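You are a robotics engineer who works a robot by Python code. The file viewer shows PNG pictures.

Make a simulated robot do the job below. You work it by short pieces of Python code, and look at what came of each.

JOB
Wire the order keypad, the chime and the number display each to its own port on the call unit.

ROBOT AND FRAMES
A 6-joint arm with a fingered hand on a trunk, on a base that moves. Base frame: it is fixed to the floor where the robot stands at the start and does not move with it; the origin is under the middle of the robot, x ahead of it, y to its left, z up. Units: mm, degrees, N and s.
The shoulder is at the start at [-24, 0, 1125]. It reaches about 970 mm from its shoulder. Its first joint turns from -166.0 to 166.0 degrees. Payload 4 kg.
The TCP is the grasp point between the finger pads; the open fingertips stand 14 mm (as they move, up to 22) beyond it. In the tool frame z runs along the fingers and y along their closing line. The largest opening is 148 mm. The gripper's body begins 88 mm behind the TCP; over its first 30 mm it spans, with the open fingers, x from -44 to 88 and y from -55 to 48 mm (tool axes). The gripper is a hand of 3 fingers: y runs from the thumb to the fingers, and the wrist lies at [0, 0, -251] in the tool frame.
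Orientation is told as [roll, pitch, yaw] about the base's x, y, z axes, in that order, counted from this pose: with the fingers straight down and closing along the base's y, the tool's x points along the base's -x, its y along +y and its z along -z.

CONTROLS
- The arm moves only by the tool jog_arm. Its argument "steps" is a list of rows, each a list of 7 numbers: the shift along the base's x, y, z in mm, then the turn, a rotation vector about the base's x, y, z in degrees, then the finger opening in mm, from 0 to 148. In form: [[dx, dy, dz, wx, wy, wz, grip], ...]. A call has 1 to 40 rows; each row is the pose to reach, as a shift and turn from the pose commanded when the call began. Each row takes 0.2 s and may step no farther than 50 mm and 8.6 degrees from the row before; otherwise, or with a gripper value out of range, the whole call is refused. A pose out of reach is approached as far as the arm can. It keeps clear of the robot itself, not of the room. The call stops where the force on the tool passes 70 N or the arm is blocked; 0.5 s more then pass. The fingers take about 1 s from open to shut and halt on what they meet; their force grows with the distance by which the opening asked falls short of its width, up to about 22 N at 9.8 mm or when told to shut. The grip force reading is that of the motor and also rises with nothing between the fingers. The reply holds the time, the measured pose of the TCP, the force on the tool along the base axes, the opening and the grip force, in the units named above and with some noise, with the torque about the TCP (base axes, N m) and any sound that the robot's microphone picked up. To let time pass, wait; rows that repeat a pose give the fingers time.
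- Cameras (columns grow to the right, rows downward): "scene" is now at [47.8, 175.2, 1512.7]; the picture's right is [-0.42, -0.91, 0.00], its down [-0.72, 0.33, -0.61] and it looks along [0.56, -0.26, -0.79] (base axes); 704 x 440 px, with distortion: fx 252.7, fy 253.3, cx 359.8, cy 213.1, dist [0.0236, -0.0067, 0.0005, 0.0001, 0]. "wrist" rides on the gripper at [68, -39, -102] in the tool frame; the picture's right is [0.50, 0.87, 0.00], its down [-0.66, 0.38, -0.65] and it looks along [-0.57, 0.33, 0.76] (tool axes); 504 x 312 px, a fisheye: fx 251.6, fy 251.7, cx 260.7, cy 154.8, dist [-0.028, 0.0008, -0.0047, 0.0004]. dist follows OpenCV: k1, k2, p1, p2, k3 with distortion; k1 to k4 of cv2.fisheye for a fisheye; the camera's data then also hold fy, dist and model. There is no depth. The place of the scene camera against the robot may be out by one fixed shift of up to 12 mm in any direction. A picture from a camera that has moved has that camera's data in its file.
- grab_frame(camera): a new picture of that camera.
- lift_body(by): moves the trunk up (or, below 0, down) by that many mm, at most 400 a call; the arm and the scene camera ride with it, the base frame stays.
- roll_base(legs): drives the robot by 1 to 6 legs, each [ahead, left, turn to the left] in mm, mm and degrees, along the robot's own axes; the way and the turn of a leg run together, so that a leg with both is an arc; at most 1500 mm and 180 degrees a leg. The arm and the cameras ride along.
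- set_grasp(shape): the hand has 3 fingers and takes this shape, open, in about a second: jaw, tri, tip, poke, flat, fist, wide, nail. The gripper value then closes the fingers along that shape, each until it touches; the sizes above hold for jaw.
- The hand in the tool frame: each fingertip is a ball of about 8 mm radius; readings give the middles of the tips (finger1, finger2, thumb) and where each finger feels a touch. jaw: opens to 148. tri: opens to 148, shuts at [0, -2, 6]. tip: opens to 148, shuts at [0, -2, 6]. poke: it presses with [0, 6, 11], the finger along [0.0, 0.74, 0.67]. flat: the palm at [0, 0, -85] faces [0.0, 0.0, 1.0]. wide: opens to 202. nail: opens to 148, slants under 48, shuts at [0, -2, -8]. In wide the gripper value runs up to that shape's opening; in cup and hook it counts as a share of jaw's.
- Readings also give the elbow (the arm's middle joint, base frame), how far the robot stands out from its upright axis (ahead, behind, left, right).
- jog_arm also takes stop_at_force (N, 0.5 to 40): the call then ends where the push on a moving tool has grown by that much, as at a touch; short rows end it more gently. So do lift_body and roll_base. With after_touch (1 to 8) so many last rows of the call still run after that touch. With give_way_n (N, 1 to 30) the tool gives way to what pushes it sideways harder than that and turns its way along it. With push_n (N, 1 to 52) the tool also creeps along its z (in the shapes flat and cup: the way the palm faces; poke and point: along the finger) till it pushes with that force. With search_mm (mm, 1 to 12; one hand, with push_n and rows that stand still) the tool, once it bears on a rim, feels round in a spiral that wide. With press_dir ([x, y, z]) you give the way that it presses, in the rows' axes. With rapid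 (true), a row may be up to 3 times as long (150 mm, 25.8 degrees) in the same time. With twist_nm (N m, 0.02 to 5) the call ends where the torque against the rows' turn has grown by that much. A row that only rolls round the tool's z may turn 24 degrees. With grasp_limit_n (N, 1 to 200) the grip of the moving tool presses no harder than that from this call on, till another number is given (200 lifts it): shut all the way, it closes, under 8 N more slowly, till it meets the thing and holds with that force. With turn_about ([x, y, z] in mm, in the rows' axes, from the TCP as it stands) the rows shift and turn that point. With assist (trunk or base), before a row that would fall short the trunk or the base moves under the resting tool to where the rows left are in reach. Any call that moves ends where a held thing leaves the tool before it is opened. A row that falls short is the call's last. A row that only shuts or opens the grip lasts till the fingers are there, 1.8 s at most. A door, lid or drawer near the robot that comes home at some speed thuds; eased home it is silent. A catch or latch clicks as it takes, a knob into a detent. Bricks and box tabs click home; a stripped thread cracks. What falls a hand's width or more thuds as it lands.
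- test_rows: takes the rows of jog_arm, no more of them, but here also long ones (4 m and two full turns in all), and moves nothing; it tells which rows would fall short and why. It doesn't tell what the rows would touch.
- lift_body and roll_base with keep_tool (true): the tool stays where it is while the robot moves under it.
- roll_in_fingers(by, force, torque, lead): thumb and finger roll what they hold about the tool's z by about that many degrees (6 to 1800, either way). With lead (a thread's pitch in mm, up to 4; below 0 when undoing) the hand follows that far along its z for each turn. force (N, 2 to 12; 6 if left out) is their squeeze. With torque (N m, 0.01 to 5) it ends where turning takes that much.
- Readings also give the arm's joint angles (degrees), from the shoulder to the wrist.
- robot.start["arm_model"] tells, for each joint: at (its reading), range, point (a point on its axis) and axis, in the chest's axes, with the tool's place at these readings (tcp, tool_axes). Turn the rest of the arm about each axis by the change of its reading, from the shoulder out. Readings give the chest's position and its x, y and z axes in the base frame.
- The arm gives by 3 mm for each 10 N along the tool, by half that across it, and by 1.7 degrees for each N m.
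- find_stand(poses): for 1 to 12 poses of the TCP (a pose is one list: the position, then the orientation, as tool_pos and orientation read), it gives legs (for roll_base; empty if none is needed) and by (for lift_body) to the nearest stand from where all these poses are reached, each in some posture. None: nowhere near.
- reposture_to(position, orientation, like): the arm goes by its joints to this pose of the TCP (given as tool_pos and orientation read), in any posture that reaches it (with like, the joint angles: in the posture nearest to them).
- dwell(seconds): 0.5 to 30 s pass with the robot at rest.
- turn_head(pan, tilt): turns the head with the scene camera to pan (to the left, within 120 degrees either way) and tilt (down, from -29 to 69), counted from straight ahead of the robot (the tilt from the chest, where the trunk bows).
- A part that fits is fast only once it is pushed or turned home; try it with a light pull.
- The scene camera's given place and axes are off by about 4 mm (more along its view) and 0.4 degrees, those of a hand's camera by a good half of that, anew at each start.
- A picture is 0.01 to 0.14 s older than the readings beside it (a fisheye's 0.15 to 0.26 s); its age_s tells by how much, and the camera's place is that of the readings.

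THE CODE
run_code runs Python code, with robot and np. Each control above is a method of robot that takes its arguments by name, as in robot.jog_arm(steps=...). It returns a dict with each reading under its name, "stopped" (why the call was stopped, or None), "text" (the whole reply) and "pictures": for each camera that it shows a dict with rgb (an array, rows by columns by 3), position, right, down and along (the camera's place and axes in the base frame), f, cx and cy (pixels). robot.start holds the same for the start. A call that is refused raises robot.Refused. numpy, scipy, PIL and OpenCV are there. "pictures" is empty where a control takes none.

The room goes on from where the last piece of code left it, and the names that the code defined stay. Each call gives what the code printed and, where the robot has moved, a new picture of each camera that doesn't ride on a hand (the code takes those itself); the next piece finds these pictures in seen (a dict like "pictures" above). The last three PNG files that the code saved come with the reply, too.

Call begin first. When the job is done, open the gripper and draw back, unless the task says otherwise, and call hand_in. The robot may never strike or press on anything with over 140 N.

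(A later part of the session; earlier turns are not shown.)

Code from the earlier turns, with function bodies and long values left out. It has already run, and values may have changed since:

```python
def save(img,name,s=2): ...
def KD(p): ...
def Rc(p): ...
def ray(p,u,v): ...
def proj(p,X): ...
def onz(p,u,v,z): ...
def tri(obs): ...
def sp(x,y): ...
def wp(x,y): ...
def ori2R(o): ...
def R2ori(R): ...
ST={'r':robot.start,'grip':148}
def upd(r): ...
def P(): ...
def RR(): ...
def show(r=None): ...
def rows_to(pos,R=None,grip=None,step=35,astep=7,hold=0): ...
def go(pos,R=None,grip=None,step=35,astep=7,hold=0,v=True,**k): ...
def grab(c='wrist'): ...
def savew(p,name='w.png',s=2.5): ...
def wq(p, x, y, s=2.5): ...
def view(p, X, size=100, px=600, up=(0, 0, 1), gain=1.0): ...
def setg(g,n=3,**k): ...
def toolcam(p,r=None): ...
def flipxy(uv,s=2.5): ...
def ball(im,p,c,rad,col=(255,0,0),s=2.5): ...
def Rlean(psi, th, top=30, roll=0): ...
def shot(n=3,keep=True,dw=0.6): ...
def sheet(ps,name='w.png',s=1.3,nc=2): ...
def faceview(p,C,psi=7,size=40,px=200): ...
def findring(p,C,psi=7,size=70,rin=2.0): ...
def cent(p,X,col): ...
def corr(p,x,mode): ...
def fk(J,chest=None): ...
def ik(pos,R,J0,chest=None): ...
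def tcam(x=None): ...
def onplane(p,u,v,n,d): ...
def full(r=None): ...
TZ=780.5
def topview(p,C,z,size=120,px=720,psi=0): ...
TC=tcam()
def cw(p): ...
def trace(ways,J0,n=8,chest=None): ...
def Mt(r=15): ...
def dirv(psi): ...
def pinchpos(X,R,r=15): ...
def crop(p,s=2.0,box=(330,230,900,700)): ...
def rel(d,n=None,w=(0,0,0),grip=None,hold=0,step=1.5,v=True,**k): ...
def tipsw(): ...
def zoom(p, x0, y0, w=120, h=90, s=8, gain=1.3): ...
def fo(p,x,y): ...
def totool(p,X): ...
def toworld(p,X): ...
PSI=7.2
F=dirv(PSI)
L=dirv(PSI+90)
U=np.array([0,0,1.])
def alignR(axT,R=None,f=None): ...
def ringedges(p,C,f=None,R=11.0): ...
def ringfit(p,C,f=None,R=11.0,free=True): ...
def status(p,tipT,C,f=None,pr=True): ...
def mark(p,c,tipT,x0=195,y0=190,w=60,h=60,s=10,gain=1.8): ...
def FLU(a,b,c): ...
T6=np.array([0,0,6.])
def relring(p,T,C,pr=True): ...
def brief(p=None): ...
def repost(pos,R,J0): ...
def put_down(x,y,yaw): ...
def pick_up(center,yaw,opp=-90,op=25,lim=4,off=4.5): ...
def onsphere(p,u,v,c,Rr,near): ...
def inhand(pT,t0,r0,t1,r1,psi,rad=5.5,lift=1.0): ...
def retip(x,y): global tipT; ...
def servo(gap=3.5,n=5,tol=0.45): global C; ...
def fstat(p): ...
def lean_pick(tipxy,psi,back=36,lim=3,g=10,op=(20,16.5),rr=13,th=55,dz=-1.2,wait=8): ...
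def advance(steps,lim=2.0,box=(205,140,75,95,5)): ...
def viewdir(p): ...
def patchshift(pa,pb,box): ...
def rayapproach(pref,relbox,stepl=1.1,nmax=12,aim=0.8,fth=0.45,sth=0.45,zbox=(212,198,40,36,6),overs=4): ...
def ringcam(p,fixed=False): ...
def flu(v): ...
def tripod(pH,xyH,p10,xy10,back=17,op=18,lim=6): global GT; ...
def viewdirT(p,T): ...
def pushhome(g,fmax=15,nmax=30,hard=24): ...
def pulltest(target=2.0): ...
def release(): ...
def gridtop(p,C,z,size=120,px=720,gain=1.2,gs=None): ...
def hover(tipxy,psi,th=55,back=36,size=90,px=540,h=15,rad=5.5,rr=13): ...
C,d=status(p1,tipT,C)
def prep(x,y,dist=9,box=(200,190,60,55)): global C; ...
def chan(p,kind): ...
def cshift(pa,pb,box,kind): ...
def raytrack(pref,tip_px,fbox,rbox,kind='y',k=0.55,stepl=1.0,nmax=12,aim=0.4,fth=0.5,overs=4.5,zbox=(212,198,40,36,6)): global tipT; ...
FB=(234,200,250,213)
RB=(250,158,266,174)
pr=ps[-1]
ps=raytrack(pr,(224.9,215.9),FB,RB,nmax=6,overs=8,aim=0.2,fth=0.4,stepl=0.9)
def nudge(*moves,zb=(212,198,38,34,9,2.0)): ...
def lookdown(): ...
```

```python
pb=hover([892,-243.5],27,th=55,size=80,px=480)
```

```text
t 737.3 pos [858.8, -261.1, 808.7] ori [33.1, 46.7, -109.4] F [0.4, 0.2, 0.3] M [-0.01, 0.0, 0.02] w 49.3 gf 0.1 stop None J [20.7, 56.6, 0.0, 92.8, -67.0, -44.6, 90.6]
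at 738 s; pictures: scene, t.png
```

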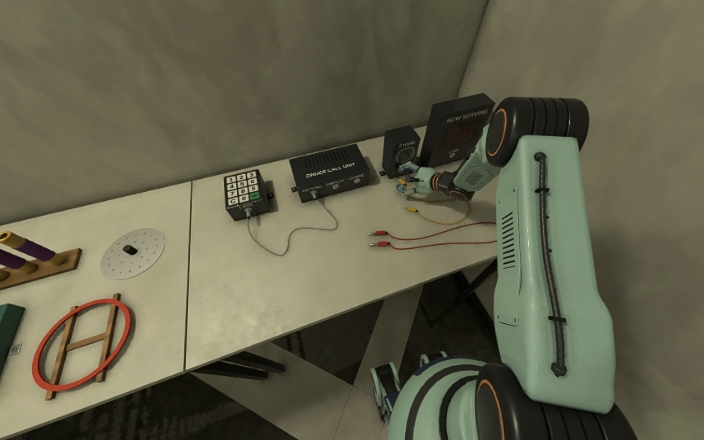

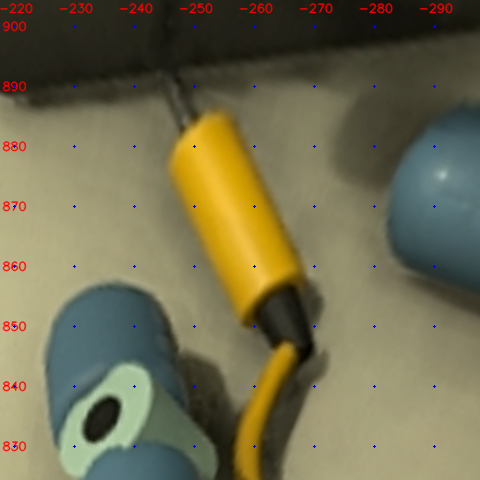

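```python
def lean_pick(tipxy,psi,back=35,lim=3,g=9.5,op=(20,16.5),rr=13,th=57,dz=-1.0,away=4,zb=(205,135,80,105,6),roll=2.0):
    G=np.array([tipxy[0],tipxy[1],TZ+5.5])-dirv(psi)*back; Rg=Rlean(psi,th,roll=roll)
    rel([0,0,0],grip=op[0]+3,hold=2,v=False,grasp_limit_n=200)
    go(pinchpos(G+[0,0,13],Rg,rr),Rg,hold=1,step=3,v=False)
    go(pinchpos(G+[0,0,9],Rg,rr),Rg,hold=2,step=3,grip=op[0],v=False)
    rel([0,0,0],grip=op[1],hold=2,v=False)
    rel([0,0,-10],step=1,stop_at_force=3,v=False); print('touch',P(),ST['r'].get('touch'))
    rel([0,0,dz],n=1,grip=g,hold=5,grasp_limit_n=lim,v=False)
    pb=shot(keep=False,dw=.5); r=ST['r']; print('w',r['gripper_width'],'gf',r['gripper_force'],r['fingertips'],r.get('touch'))
    rel(U*9-F*away,step=2,hold=1,v=False); st=ST['r']['stopped']
    pc=shot(keep=False,dw=.5); r=ST['r']; print('w',r['gripper_width'],'gf',r['gripper_force'],r['fingertips'],r.get('touch'),st)
    save(np.hstack([zoom(q,*zb,1.6) for q in(pb,pc)]),'z.png',1)
    return pb,pc
pT,pc=lean_pick([893,-244.8],25.4,away=8)
```

```text
touch [ 860.7 -261.1  799. ] [None, [-21.1, 6.7, 11.0], None]
w 13.7 gf 2.6 [[9.6, 5.3, 4.3], [-10.8, 6.6, 5.3], [0.1, -15.5, 5.9]] [None, [-10.2, 1.8, 6.3], [-3.9, -9.0, 6.3]]
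w 12.9 gf 3.1 [[9.1, 4.6, 4.0], [-11.8, 6.8, 7.0], [0.1, -15.5, 5.9]] [None, [-9.7, 1.3, 7.6], [-3.7, -9.1, 7.0]] None
at 748 s; pictures: scene, z.png
```

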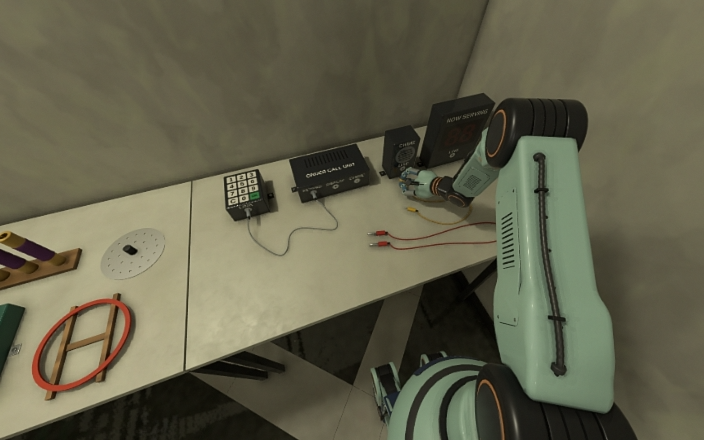

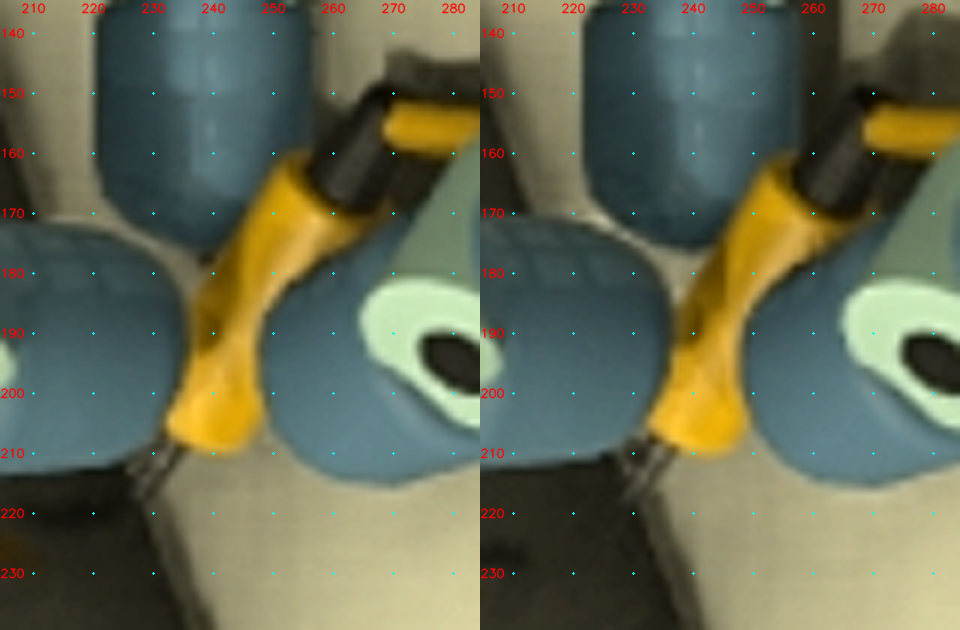

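```python
tipT,relT,lat=inhand(pT,(227.7,216),(269,151.5),(228.9,216),(269.7,152),25.4,lift=0.5)
axT=(tipT-relT)/np.linalg.norm(tipT-relT)
Ri=alignR(axT); C=np.array([895,-263.7,827.4])
vd=Ri@(tipT-TC['position']); vd/=np.linalg.norm(vd)
go(C-F*16+U*4-Ri@tipT,Ri,step=7,astep=3,v=False)
go(C-F*1-vd*4-Ri@tipT,Ri,step=4,hold=1,v=False)
p2=shot(keep=False,dw=.5); c2=fstat(p2)
save(mark(p2,c2,tipT,210,195,45,40,s=11),'z.png',1)
```

```text
len 50.893761465781836 psi 27.09668714060025
tip0 [ 7.87  5.3  35.6 ] plane [ 7.14  4.92 36.45] sphere [ 7.12  4.94 36.51] dirs [45.27 23.16 -0.82] [45.31 23.16 -0.86]
n 37 hole-tip [ 4.1   0.1  -2.95] force [-0.52  0.07  0.2 ] [None, [-10.5, 0.2, 6.9], [-3.7, -9.0, 7.2]]
at 752 s; pictures: scene, z.png
```

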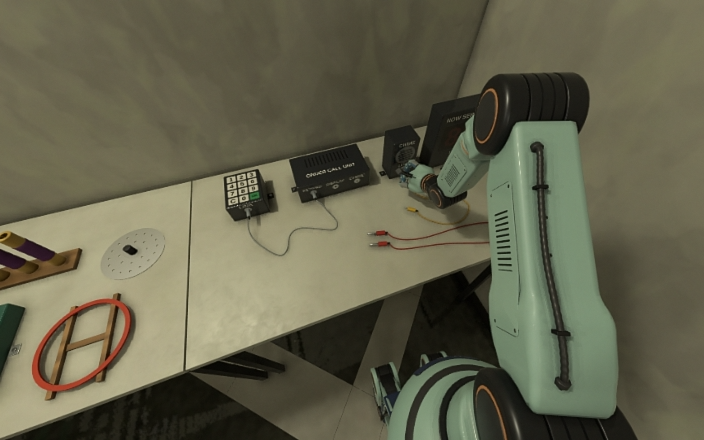

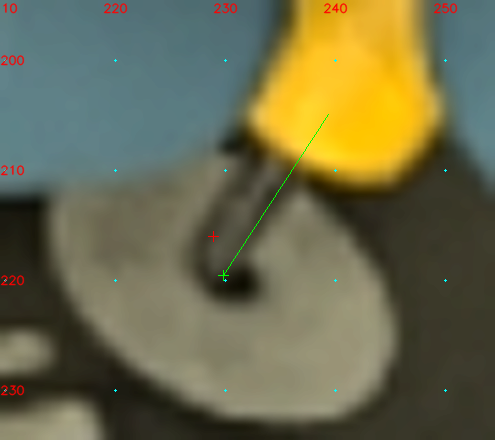

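```python
FB=(236,200,252,214); RB=(250,158,266,174)
ps=raytrack(p2,(229.4,217.4),FB,RB,stepl=1.7,nmax=9,aim=0.2,fth=0.6,overs=4)
```

```text
0 n 37 along 4.5 err [ 0.7  1.1 -0. ] F [-0.  -0.  -0.2] tip [229.4 217.4]
1 n 34 along 2.7 err [-0.1  0.2 -0.2] F [0.3 0.3 0.1] tip [229.6 217.4]
2 n 35 along 2.3 err [-0.2 -0.  -0.1] F [-0.4  0.1 -0. ] tip [229.6 217.4]
3 n 33 along -0.9 err [-0.3 -0.5  0. ] F [ 0.  -0.1 -0. ] tip [229.6 217.4]
4 n 34 along -3.7 err [0.1 0.  0.1] F [ 0.1 -0.  -0.2] tip [229.5 217.4]
5 n 36 along -4.3 err [0.5 0.6 0. ] F [ 0.1 -0.1 -0.2] tip [229.5 217.6]
at 761 s; pictures: scene, z.png
```

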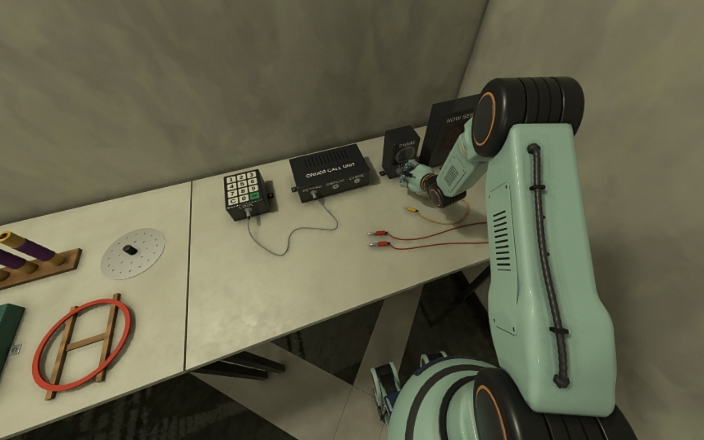

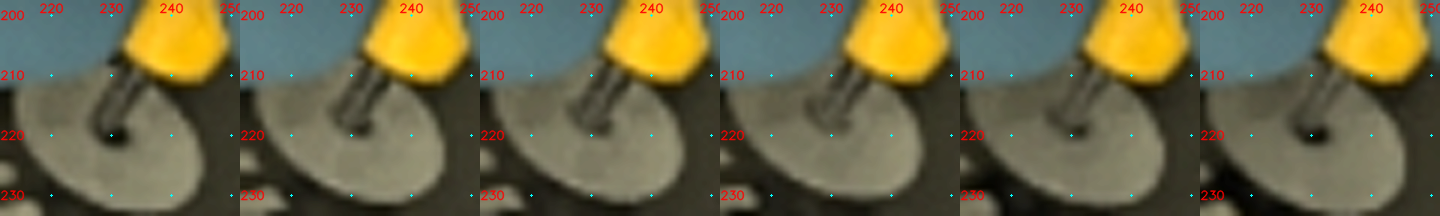

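```python
pr=ps[-1]
ps=raytrack(pr,(229.4,216.1),FB,RB,stepl=0.9,nmax=4,aim=0.0,fth=0.5,overs=6.5,zbox=(216,200,34,32,9))
```

```text
0 n 36 along -4.2 err [1.2 1.4 0.2] F [-0.  -0.2 -0.2] tip [229.4 216.1]
1 n 33 along -5.3 err [0.2 0.3 0. ] F [-0.1 -0.2  0.1] tip [229.3 214.9]
2 n 33 along -5.3 err [0.2 0.3 0. ] F [ 0.  -0.3  0.2] tip [229.3 214.9]
3 n 34 along -5.3 err [ 0.1  0.2 -0. ] F [-0.9  0.2 -0.3] tip [229.  215.1]
at 767 s; pictures: scene, z.png
```

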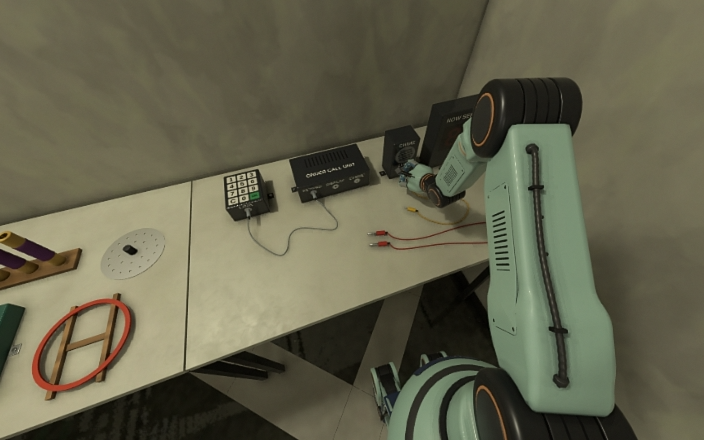

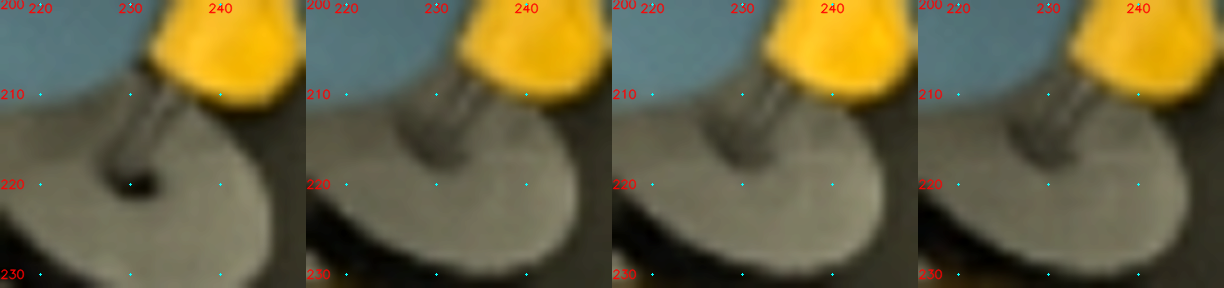

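```python
def nudge(*moves,zb=(216,198,34,32,9,2.0),fmax=1.5,dw=1.0):
    out=[]
    for m in moves:
        if np.any(m): rel(FLU(*m),n=3,hold=1,v=False)
        p=shot(keep=False,n=4,dw=dw); fstat(p); out.append(p)
        if flu(np.array(ST['r']['mean force']))[0]<-fmax or not ST['r'].get('touch'): break
    save(np.hstack([zoom(q,*zb) for q in out]),'z.png',1); return out
o=nudge((0.3,0.5,0.9),(0.8,0,0.2),(0.8,0,0))
```

```text
n 32 hole-tip [-3.53  2.82  2.87] force [-0.29 -0.   -0.25] [None, [-9.7, -0.7, 7.1], [-4.5, -9.2, 7.1]]
n 32 hole-tip [-4.23  2.19  2.63] force [-1.39  0.31 -0.06] [None, [-9.6, 0.0, 7.4], [-3.5, -9.3, 7.6]]
n 32 hole-tip [-4.23  2.19  2.64] force [-1.47 -0.2  -0.04] [None, [-10.5, -0.7, 6.9], [-4.1, -10.0, 6.8]]
at 773 s; pictures: scene, z.png
```

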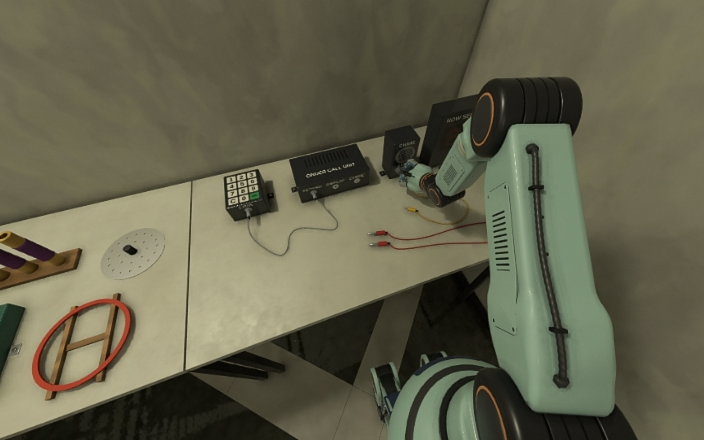

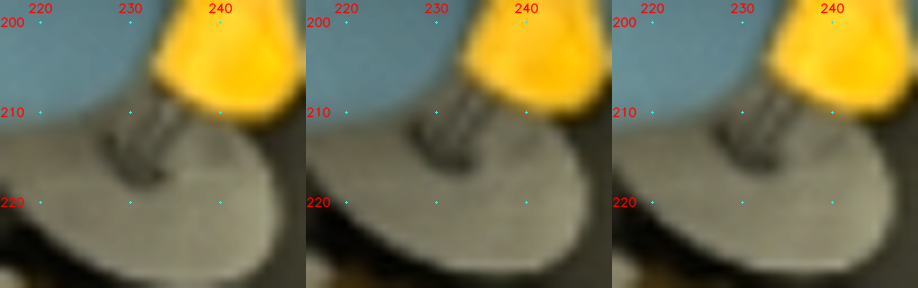

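```python
def letgo(op=(18,32),zb=(205,135,95,105,5,1.6)):
    rel([0,0,0],grip=op[0],hold=3,v=False,grasp_limit_n=200)
    rel([0,0,0],grip=op[1],hold=2,v=False)
    pb=shot(keep=False,n=3); save(zoom(pb,*zb),'y.png',1); return pb
rel(F*0.7,n=2,hold=1,v=False); p=shot(keep=False,n=1,dw=.5); fstat(p)
pH=letgo()
```

```text
n 31 hole-tip [-4.59  2.49  2.48] force [-1.37 -0.28 -0.23] [None, [-10.1, 0.2, 7.0], [-3.7, -9.1, 6.3]]
at 777 s; pictures: scene, y.png
```

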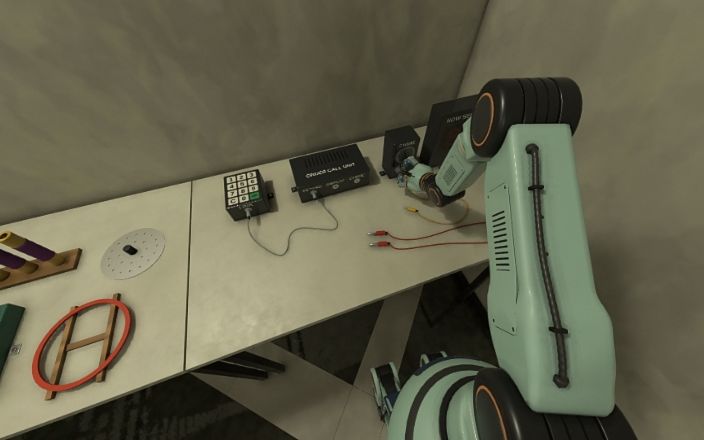

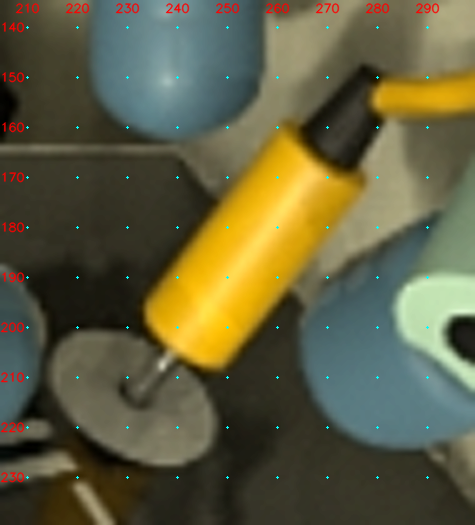

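```python
def flatview(back=31,op=36,th=76,zb=(200,130,100,110,5,1.6)):
    Rt=Rlean(PSI,th)
    go(C+FLU(-back,0,2)-Rt@T6,Rt,grip=op,step=3,astep=2.5,hold=1,stop_at_force=3)
    p=shot(keep=False); save(zoom(p,*zb),'z.png',1); return p
p10=flatview()
```

```text
t 779.3 pos [859.2, -268.4, 830.3] ori [63.8, 57.1, -105.3] F [-0.1, -0.7, -0.7] M [0.04, 0.0, 0.01] w 36.1 gf 0.1 stop None J [16.1, 60.8, 0.0, 103.9, -24.6, -69.7, 65.3]
at 780 s; pictures: scene, z.png
```

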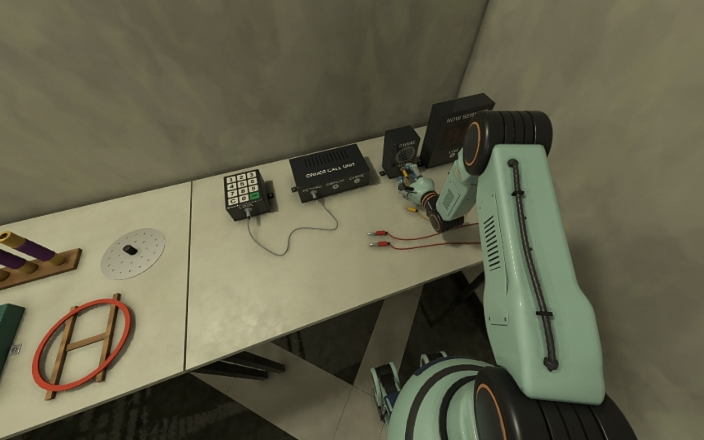

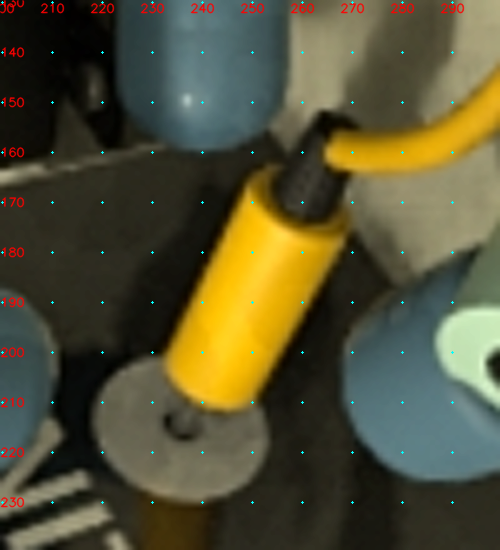

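```python
g=tripod(pH,(279.6,150.8),p10,(266.6,154.7))
```

```text
[ 896.21 -263.26  826.91] 41 [ 894.09 -262.48  826.56] 36
rear [-47.73  -0.78  -7.92] 48.38476000218217 [0.09 0.09]
move [-1.65  0.82 -7.54]
left [ 1.41 -1.23 -0.95] 32
6.1 [[10.0, 5.6, 5.2], [-10.5, 6.0, 5.8], [-0.2, -11.3, 5.7]] [[6.0, 3.0, 6.5], [-4.3, 3.1, 5.4], [0.4, -7.4, 4.3]] [-0.09 -0.4   0.1 ]
at 788 s; pictures: scene, z.png
```

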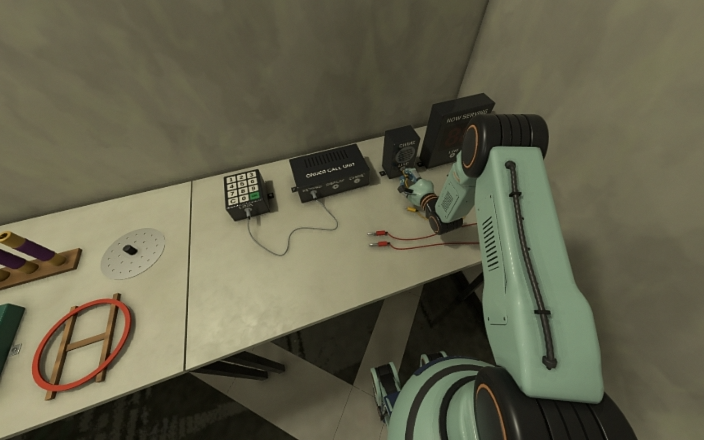

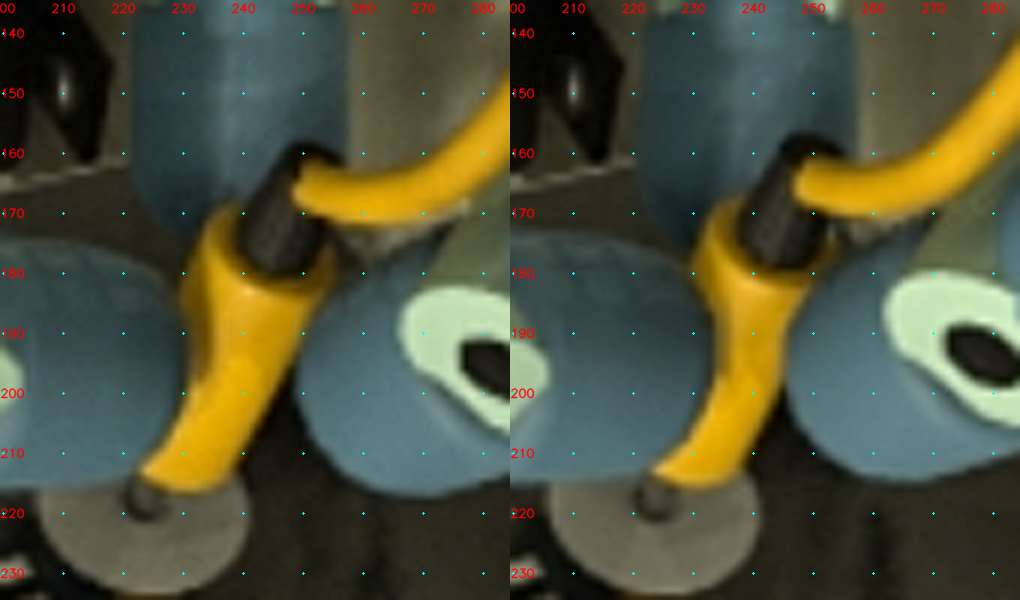

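```python
ok=pushhome(g)
if ok: pulltest(); pb=release()
```

```text
-30.2:-2.2/-0.1/-0.1 | -28.1:-3.4/-0.9/-0.3 | -27.7:-4.4/-0.4/-0.2 | -26.8:-2.6/-0.4/-0.5 | -25.8:-4.1/-0.9/-0.4 | -25.2:-5.9/-0.3/-0.5 | -24.7:-7.5/-0.1/-0.3 | -24.3:-8.8/-0.2/-0.6 | -22.4:-11.4/-0.6/-0.5 | -22.3:-11.0/-0.4/-0.3 | -22.3:-10.8/-0.4/-0.2 | -20.1:-9.0/-0.1/-0.6['heard: snap'] | -19.6:-9.1/-0.1/-0.4 | -18.4:-11.1/-0.5/-0.6 | -18.3:-13.1/-0.6/0.1 | -18.1:-15.4/0.2/-0.1
pull -18.5:-9.0 | -18.8:-3.9 | -18.1:1.8 | -18.3:4.7
at 821 s; pictures: scene, z.png
```

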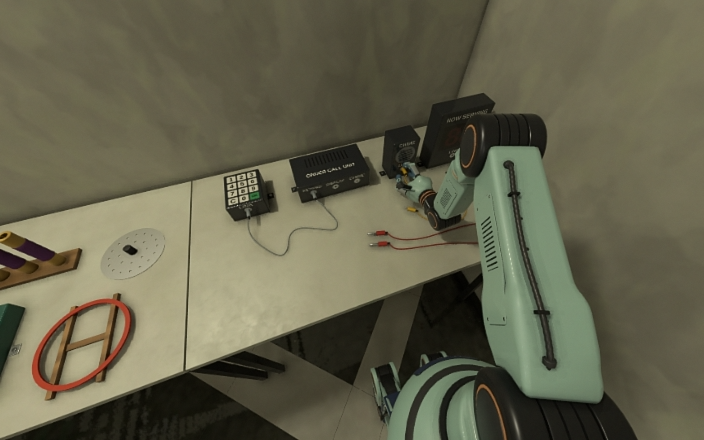

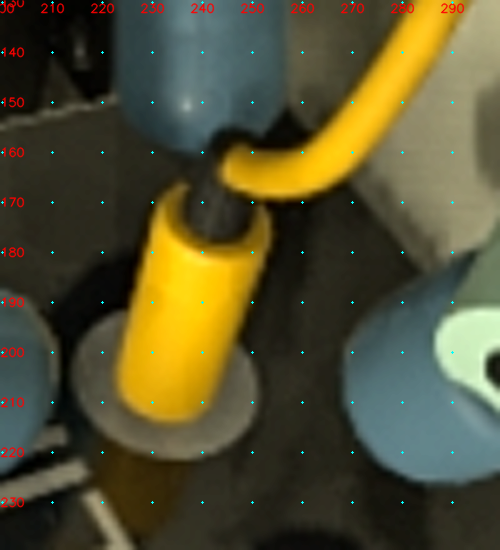

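```python
rel(U*30-F*4,step=5,v=False); rel(U*30-F*20,step=10,v=False)
go([790,-262,900],Rlean(30,60),step=20,grip=23,v=False)
go([745,-258,880],Rlean(71,57,roll=2),step=20,v=False)
pb=hover([746,-225.5],71,th=57,size=130,px=650)
```

```text
t 829.3 pos [732.2, -257.7, 809.8] ori [34.8, 48.2, -64.5] F [-0.8, -0.8, -0.4] M [-0.01, -0.01, 0.03] w 23.2 gf 0.1 stop None J [30.1, 61.1, 0.0, 83.4, -114.9, -70.0, 92.2]
at 830 s; pictures: scene, t.png
```

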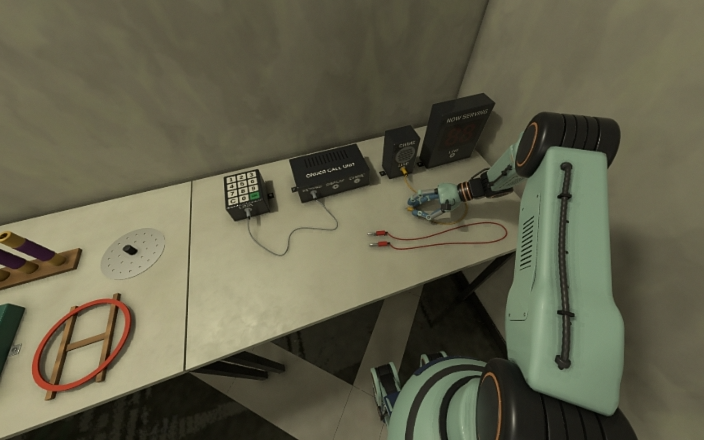

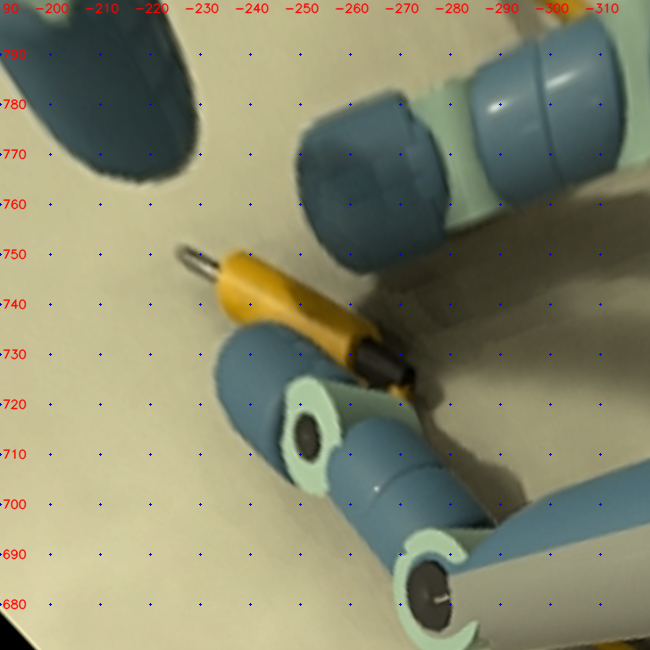

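```python
pT,pc=lean_pick([751,-225.3],61.4,away=0)
```

```text
touch [ 733.7 -257.6  798.6] [None, [-21.0, 6.2, 11.1], None]
w 15.1 gf 3.0 [[9.0, 3.9, 4.3], [-12.4, 8.2, 5.3], [-0.4, -13.9, 4.9]] [None, [-10.1, 2.3, 6.1], [-4.1, -8.8, 5.8]]
w 15.1 gf 2.7 [[9.0, 3.9, 4.3], [-12.4, 8.2, 5.3], [-0.4, -13.9, 4.9]] [None, [-9.9, 1.8, 6.1], [-5.1, -9.0, 6.3]] None
at 839 s; pictures: scene, z.png
```

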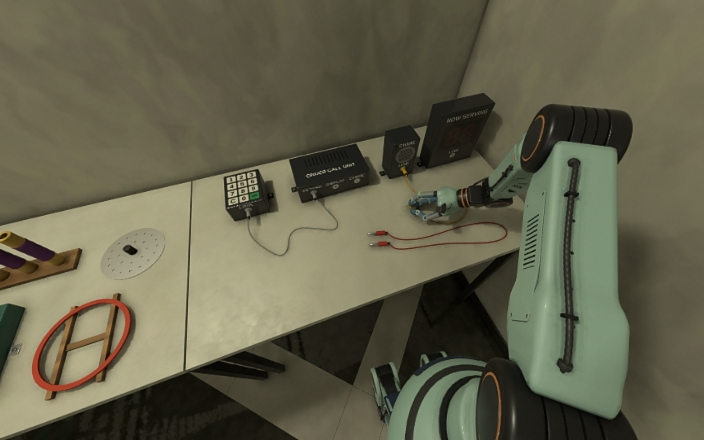

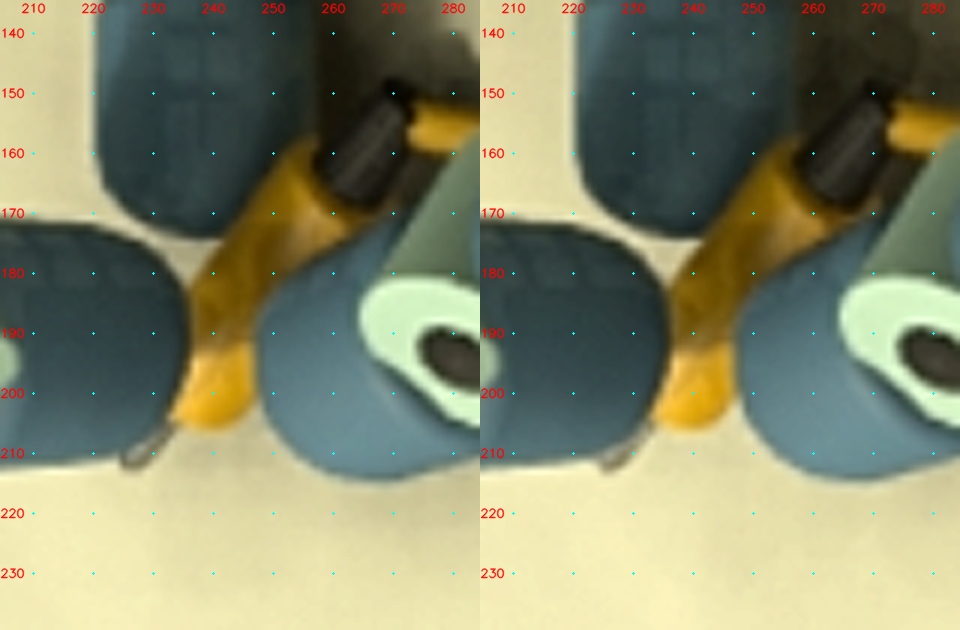

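```python
def lean_put(x,y,psi,th=57,op=(17,24),rr=13):
    Rg=Rlean(psi,th,roll=2)
    go(pinchpos([x,y,TZ+19],Rg,rr),Rg,step=8,astep=3,hold=1,v=False); print(ST['r'].get('touch'))
    rel([0,0,-14],step=1.5,stop_at_force=2,v=False)
    rel([0,0,0],grip=op[0],hold=2,v=False,grasp_limit_n=200); rel([0,0,1],grip=op[1],hold=2,v=False)
    rel(np.array([0,0,9])+dirv(psi+90)*2,step=3,hold=1,v=False)
    pb=shot(keep=False); save(gridtop(cw(pb),np.array([x,y,0])+dirv(psi)*5,TZ+5.5,90,540,1.3),'t.png',1)
Rg=Rlean(50,57,roll=2)
go(pinchpos([738,-240,TZ+35],Rg,13),Rg,step=6,astep=3,v=False)
Rg=Rlean(35,57,roll=2)
go(pinchpos([755,-110,TZ+35],Rg,13),Rg,step=10,astep=3,v=False); print(ST['r'].get('touch'))
lean_put(808,-90,15)
```

```text
[None, [-9.8, 2.6, 5.3], [-3.9, -8.3, 6.0]]
[None, [-10.6, 2.6, 5.3], [-3.6, -8.1, 5.6]]
at 852 s; pictures: scene, t.png
```

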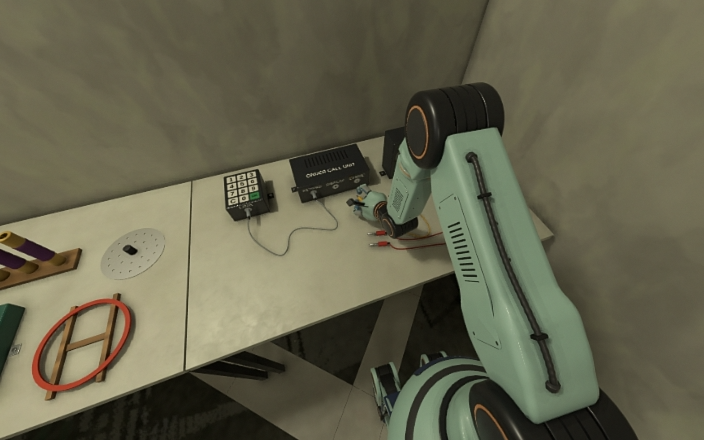

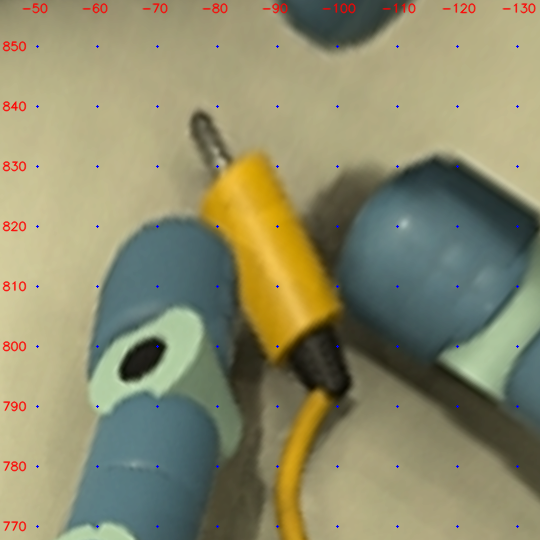

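```python
pT,pc=lean_pick([839,-76.3],27.2,back=36,away=0)
```

```text
touch [807.  -93.3 798.1] [None, [-21.1, 7.5, 11.1], None]
w 13.0 gf 3.2 [[8.1, 5.2, 4.0], [-11.5, 7.7, 4.6], [0.1, -13.8, 6.3]] [None, [-10.4, 1.2, 6.3], [-4.4, -8.5, 6.9]]
w 12.0 gf 3.0 [[8.1, 5.2, 4.0], [-11.8, 7.6, 5.8], [0.1, -13.8, 6.3]] [None, [-10.1, 0.9, 6.9], [-3.7, -9.7, 7.4]] None
at 862 s; pictures: scene, z.png
```

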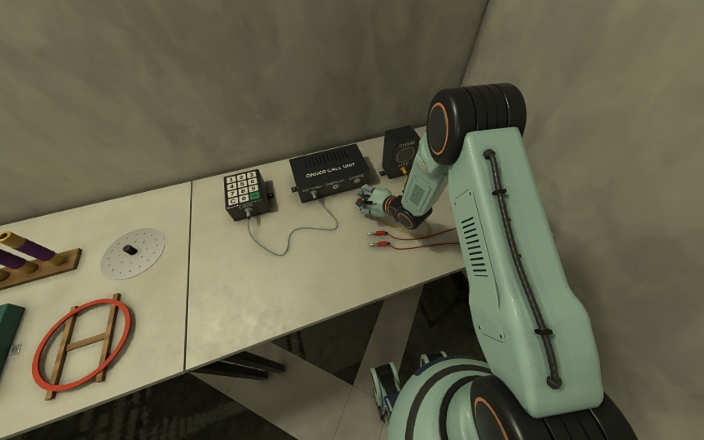

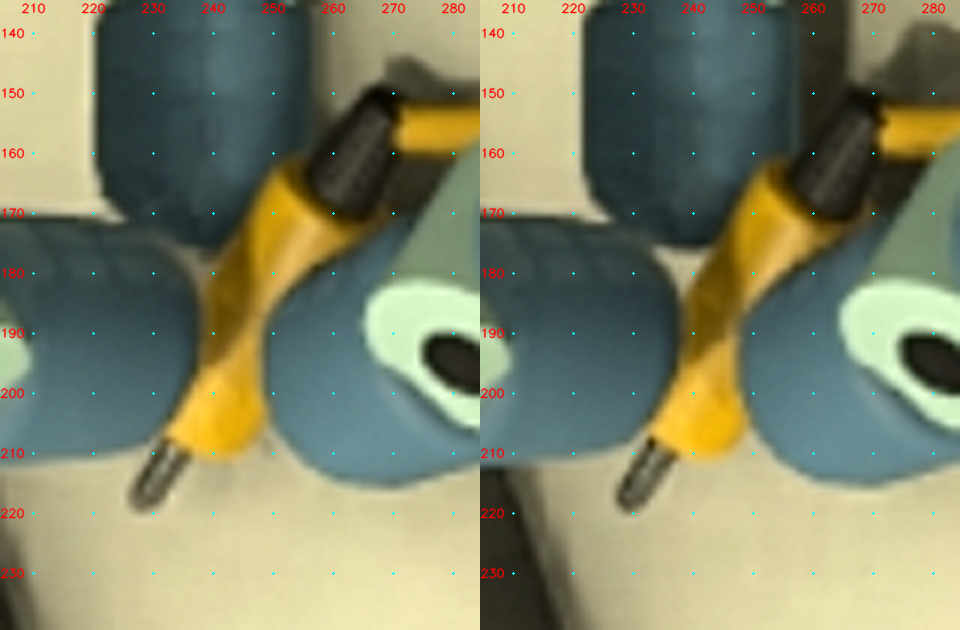

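```python
def quick(C0,dist=3):
    global C,axT
    axT=(tipT-relT)/np.linalg.norm(tipT-relT); Ri=alignR(axT); C=np.array(C0,float)
    vd=Ri@(tipT-TC['position']); vd/=np.linalg.norm(vd)
    go(C-F*22+U*4-Ri@tipT,Ri,step=7,astep=3,hold=1,v=False)
    p1=shot(keep=False,dw=.5); C,d=status(p1,tipT,C)
    rel(C-F*0.5-vd*dist-toworld(p1,tipT),step=4,hold=1,v=False)
tipT,relT,lat=inhand(pT,(228.5,217.2),(268.5,152),(229.5,217.6),(269,152.3),27.2,lift=0.5)
quick([868.5,-85,827])
FB=(236,200,252,214); RB=(250,158,266,174)
ps=raytrack(pc,(229.5,217.6),FB,RB,stepl=1.5,nmax=8,aim=0.2,fth=0.6,overs=3,zbox=(216,200,34,32,7))
```

```text
len 50.52724204096911 psi 30.32140262584237
tip0 [ 8.4   4.38 35.46] plane [ 7.8   4.09 36.74] sphere [ 8.11  3.87 35.99] dirs [44.08 25.75 -1.19] [43.44 25.79 -0.64]
ring [870.52 -84.2  826.37] 58 0.1 hole-tip fwd/left/up [23.59  1.   -5.32]
0 n 37 along 4.8 err [-0.9 -0.6 -0.5] F [ 0.1  0.  -0.4] tip [229.5 220.2]
1 n 37 along 4.8 err [-0.9 -0.6 -0.5] F [-0.  -0.2 -0.3] tip [229.5 220.2]
2 n 39 along 1.9 err [-0.2 -0.3 -0. ] F [-0.1 -0.2 -0.2] tip [229.5 220.4]
3 n 38 along 1.2 err [ 0.1 -0.6  0.5] F [ 0.1 -0.1 -0.4] tip [229.5 220.4]
4 n 39 along 0.1 err [0.1 0.2 0. ] F [ 0.1  0.1 -0.4] tip [229.5 220.4]
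5 n 39 along -1.5 err [ 0.1 -0.1  0.2] F [-0.   0.1 -0.5] tip [229.7 220.4]
6 n 40 along -0.6 err [ 0.1 -0.3  0.3] F [-0.2  0.2  0.1] tip [229.7 220.5]
7 n 39 along -3.9 err [ 0.1 -0.2  0.2] F [ 0.1  0.2 -0.2] tip [229.6 221.4]
at 879 s; pictures: scene, z.png
```

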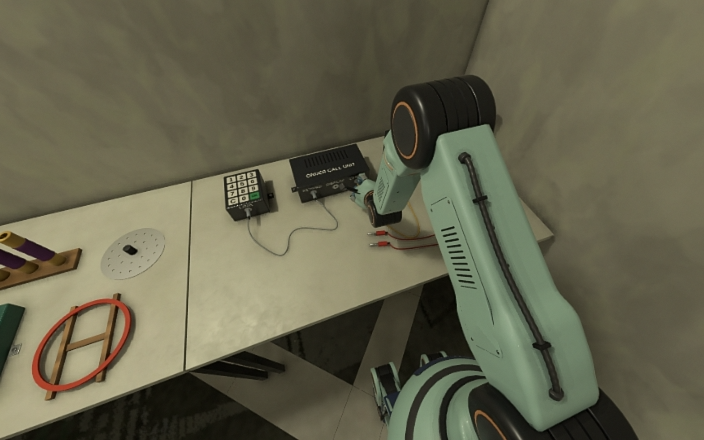

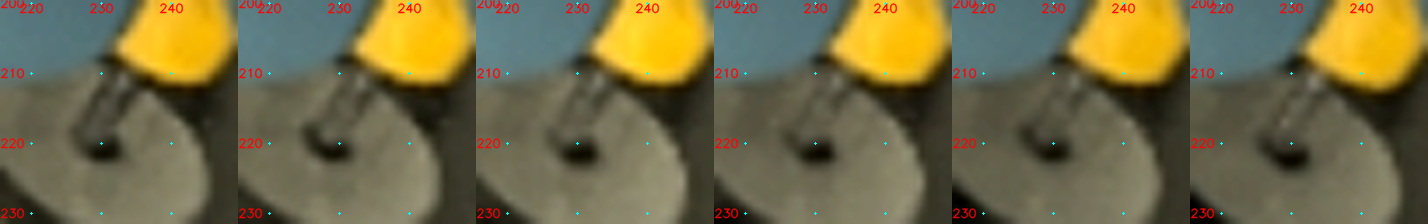

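```python
pr=ps[-1]
ps=raytrack(pr,(229.3,218.3),FB,RB,stepl=0.9,nmax=4,aim=0.1,fth=0.55,overs=6.0,zbox=(216,200,34,32,8))
```

```text
0 n 39 along -3.9 err [1.3 1.3 0.4] F [-0.1  0.  -0.4] tip [229.3 218.3]
1 n 35 along -4.9 err [ 0.   0.1 -0. ] F [ 0.   0.  -0.2] tip [230.2 218.3]
2 n 35 along -5.2 err [ 0. -0.  0.] F [-0.6  0.1 -0.2] tip [229.8 218.4]
at 883 s; pictures: scene, z.png
```

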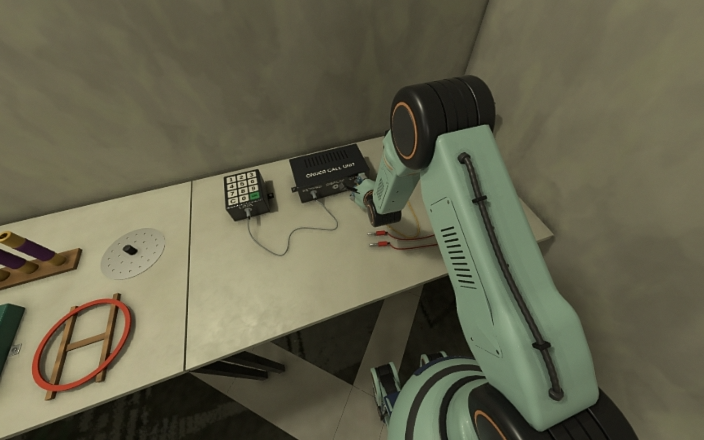

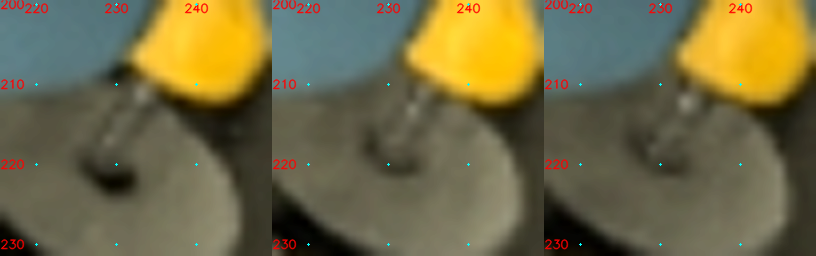

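```python
o=nudge((0.6,0.3,0.5),(0.8,0,0.2),(0.8,0,0),zb=(216,200,34,32,8,2.0))
```

```text
n 35 hole-tip [-3.78  2.51  3.26] force [-1.17  0.13 -0.12] [None, [-9.1, 0.6, 6.7], [-3.9, -8.6, 7.1]]
n 35 hole-tip [-3.9   1.52  2.51] force [-1.81  0.01 -0.12] [None, [-10.4, 0.4, 7.2], [-4.3, -8.9, 6.8]]
at 887 s; pictures: scene, z.png
```

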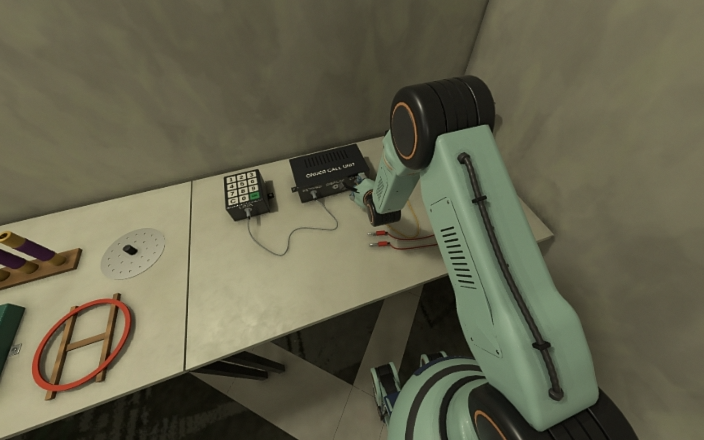

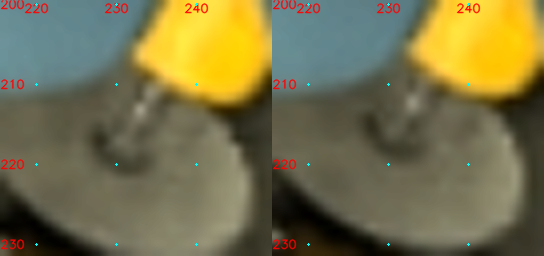

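```python
rel(FLU(0.4,0,0.3),n=2,hold=1,v=False); p=shot(keep=False,n=1,dw=.5); fstat(p)
pH=letgo()
```

```text
n 34 hole-tip [-4.87  2.23  2.32] force [-1.94 -0.4  -0.4 ] [None, [-10.0, -0.3, 6.0], [-4.1, -8.3, 6.5]]
at 891 s; pictures: scene, y.png
```

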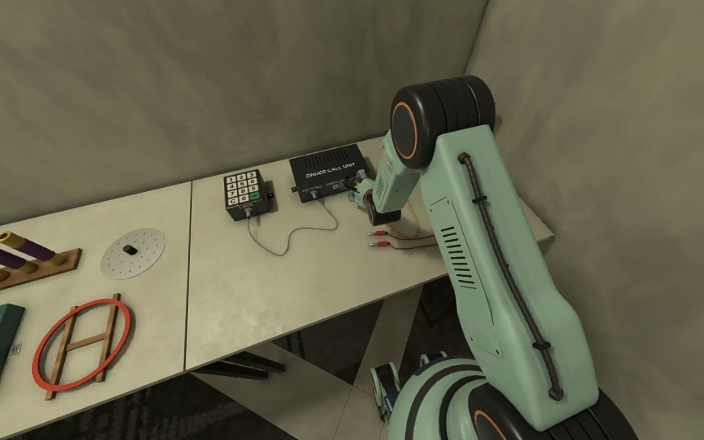

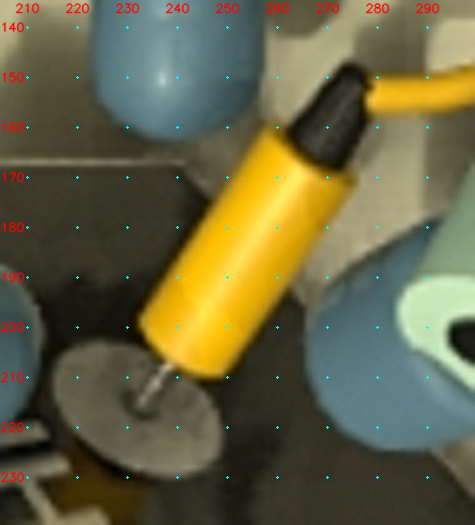

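```python
p10=flatview()
```

```text
t 893.5 pos [833.4, -87.9, 828.7] ori [63.1, 57.0, -105.6] F [0.2, 0.1, 0.1] M [-0.02, 0.0, -0.03] w 35.9 gf 0.2 stop None J [-6.4, 59.3, 0.0, 111.6, -1.0, -74.3, 59.1]
at 894 s; pictures: scene, z.png
```

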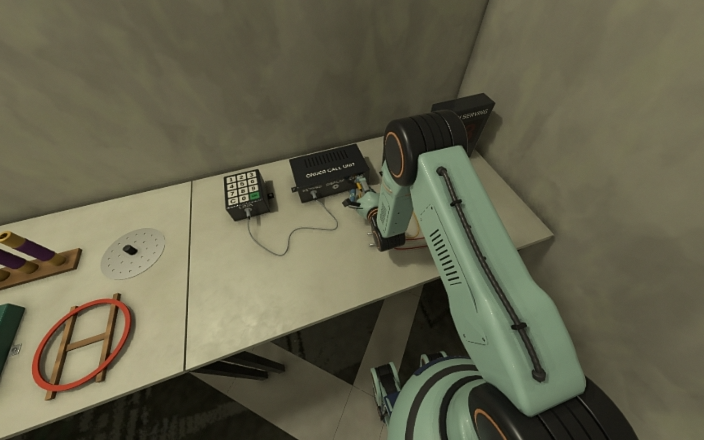

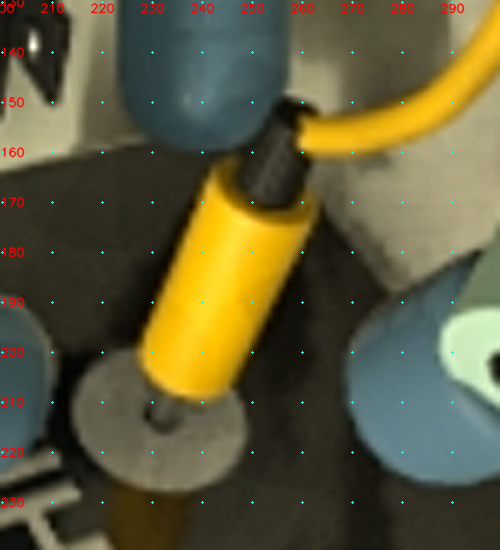

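```python
g=tripod(pH,(275.2,149.8),p10,(258.7,152),back=18)
t=ST['r'].get('touch')
if t and all(x is not None for x in t):
    ok=pushhome(g)
    if ok: pulltest(); pb=release()
```

```text
[870.45 -85.46 827.23] 42 [868.77 -84.36 826.38] 41
rear [-46.4   -3.2   -7.84] 47.167682948352315 [0.08 0.08]
move [ 0.92 -2.91 -5.78]
left [ 1.58 -0.44 -1.74] 37
5.7 [[11.0, 6.0, 4.7], [-10.7, 7.5, 4.8], [-0.1, -11.0, 7.0]] [[5.9, 3.9, 6.5], [-5.0, 2.9, 4.7], [-1.6, -4.9, 5.0]] [0.53 0.3  0.31]
-28.2:-1.5/-0.7/-0.8 | -27.3:-2.8/-0.6/-1.1 | -27.1:-4.1/0.3/-0.6 | -23.4:-3.6/-0.2/-0.6 | -23.4:-2.9/-0.5/-0.2 | -22.6:-5.5/-0.0/-0.4 | -21.2:-7.6/-0.2/-0.1 | -21.7:-8.5/-0.0/0.9 | -21.2:-9.7/-0.4/0.8 | -19.5:-11.6/-0.8/0.5 | -17.3:-8.9/0.5/-0.1['heard: snap'] | -18.0:-8.4/0.4/0.1 | -17.9:-8.7/0.3/0.4 | -15.6:-12.9/-0.4/2.0 | -15.4:-14.5/0.5/0.5 | -15.3:-14.6/0.0/0.3 | -15.2:-16.9/0.6/0.7
pull -15.6:-11.1 | -16.1:-5.8 | -17.3:-0.8 | -17.7:2.7
at 943 s; pictures: scene, z.png
```

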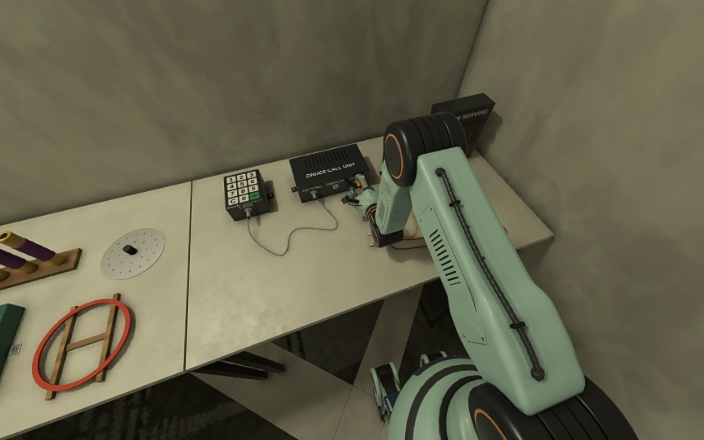

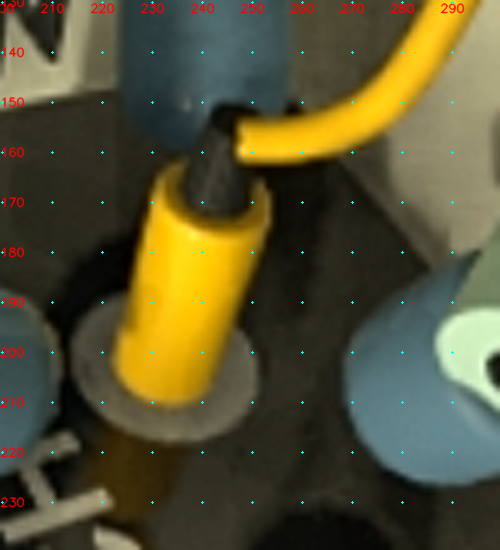

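```python
rel(U*30-F*4,step=5,v=False); rel(U*30-F*20,step=10,v=False)
go([760,-100,960],Rlean(PSI,55),step=25,v=False)
repost([660,-120,950],ori2R([0,0,-60]),[-6,22,0,105,0,45,-25])
go([645,-118,835],ori2R([0,0,-90]),grip=80,hold=2,astep=8,v=False)
pa=shot(keep=False)
go([645,-118,832],ori2R([0,0,-35]),hold=2,astep=8,v=False)
pb=shot(keep=False)
save(np.hstack([gridtop(cw(q),[646,-115],TZ+7,110,605) for q in(pa,pb)]),'t.png',1)
```

```text
ik [ -5.96  21.21   0.   109.19  -1.19  41.95 -23.25] 0.0
t 949.5 pos [660.6, -119.8, 951.3] ori [0.2, 0.2, -60.0] F [0.6, 0.4, 0.4] M [-0.03, 0.03, 0.0] w 34.7 gf 0.0 stop None J [-5.9, 21.1, 0.0, 109.6, -1.0, 41.5, -23.5]
at 954 s; pictures: scene, t.png
```

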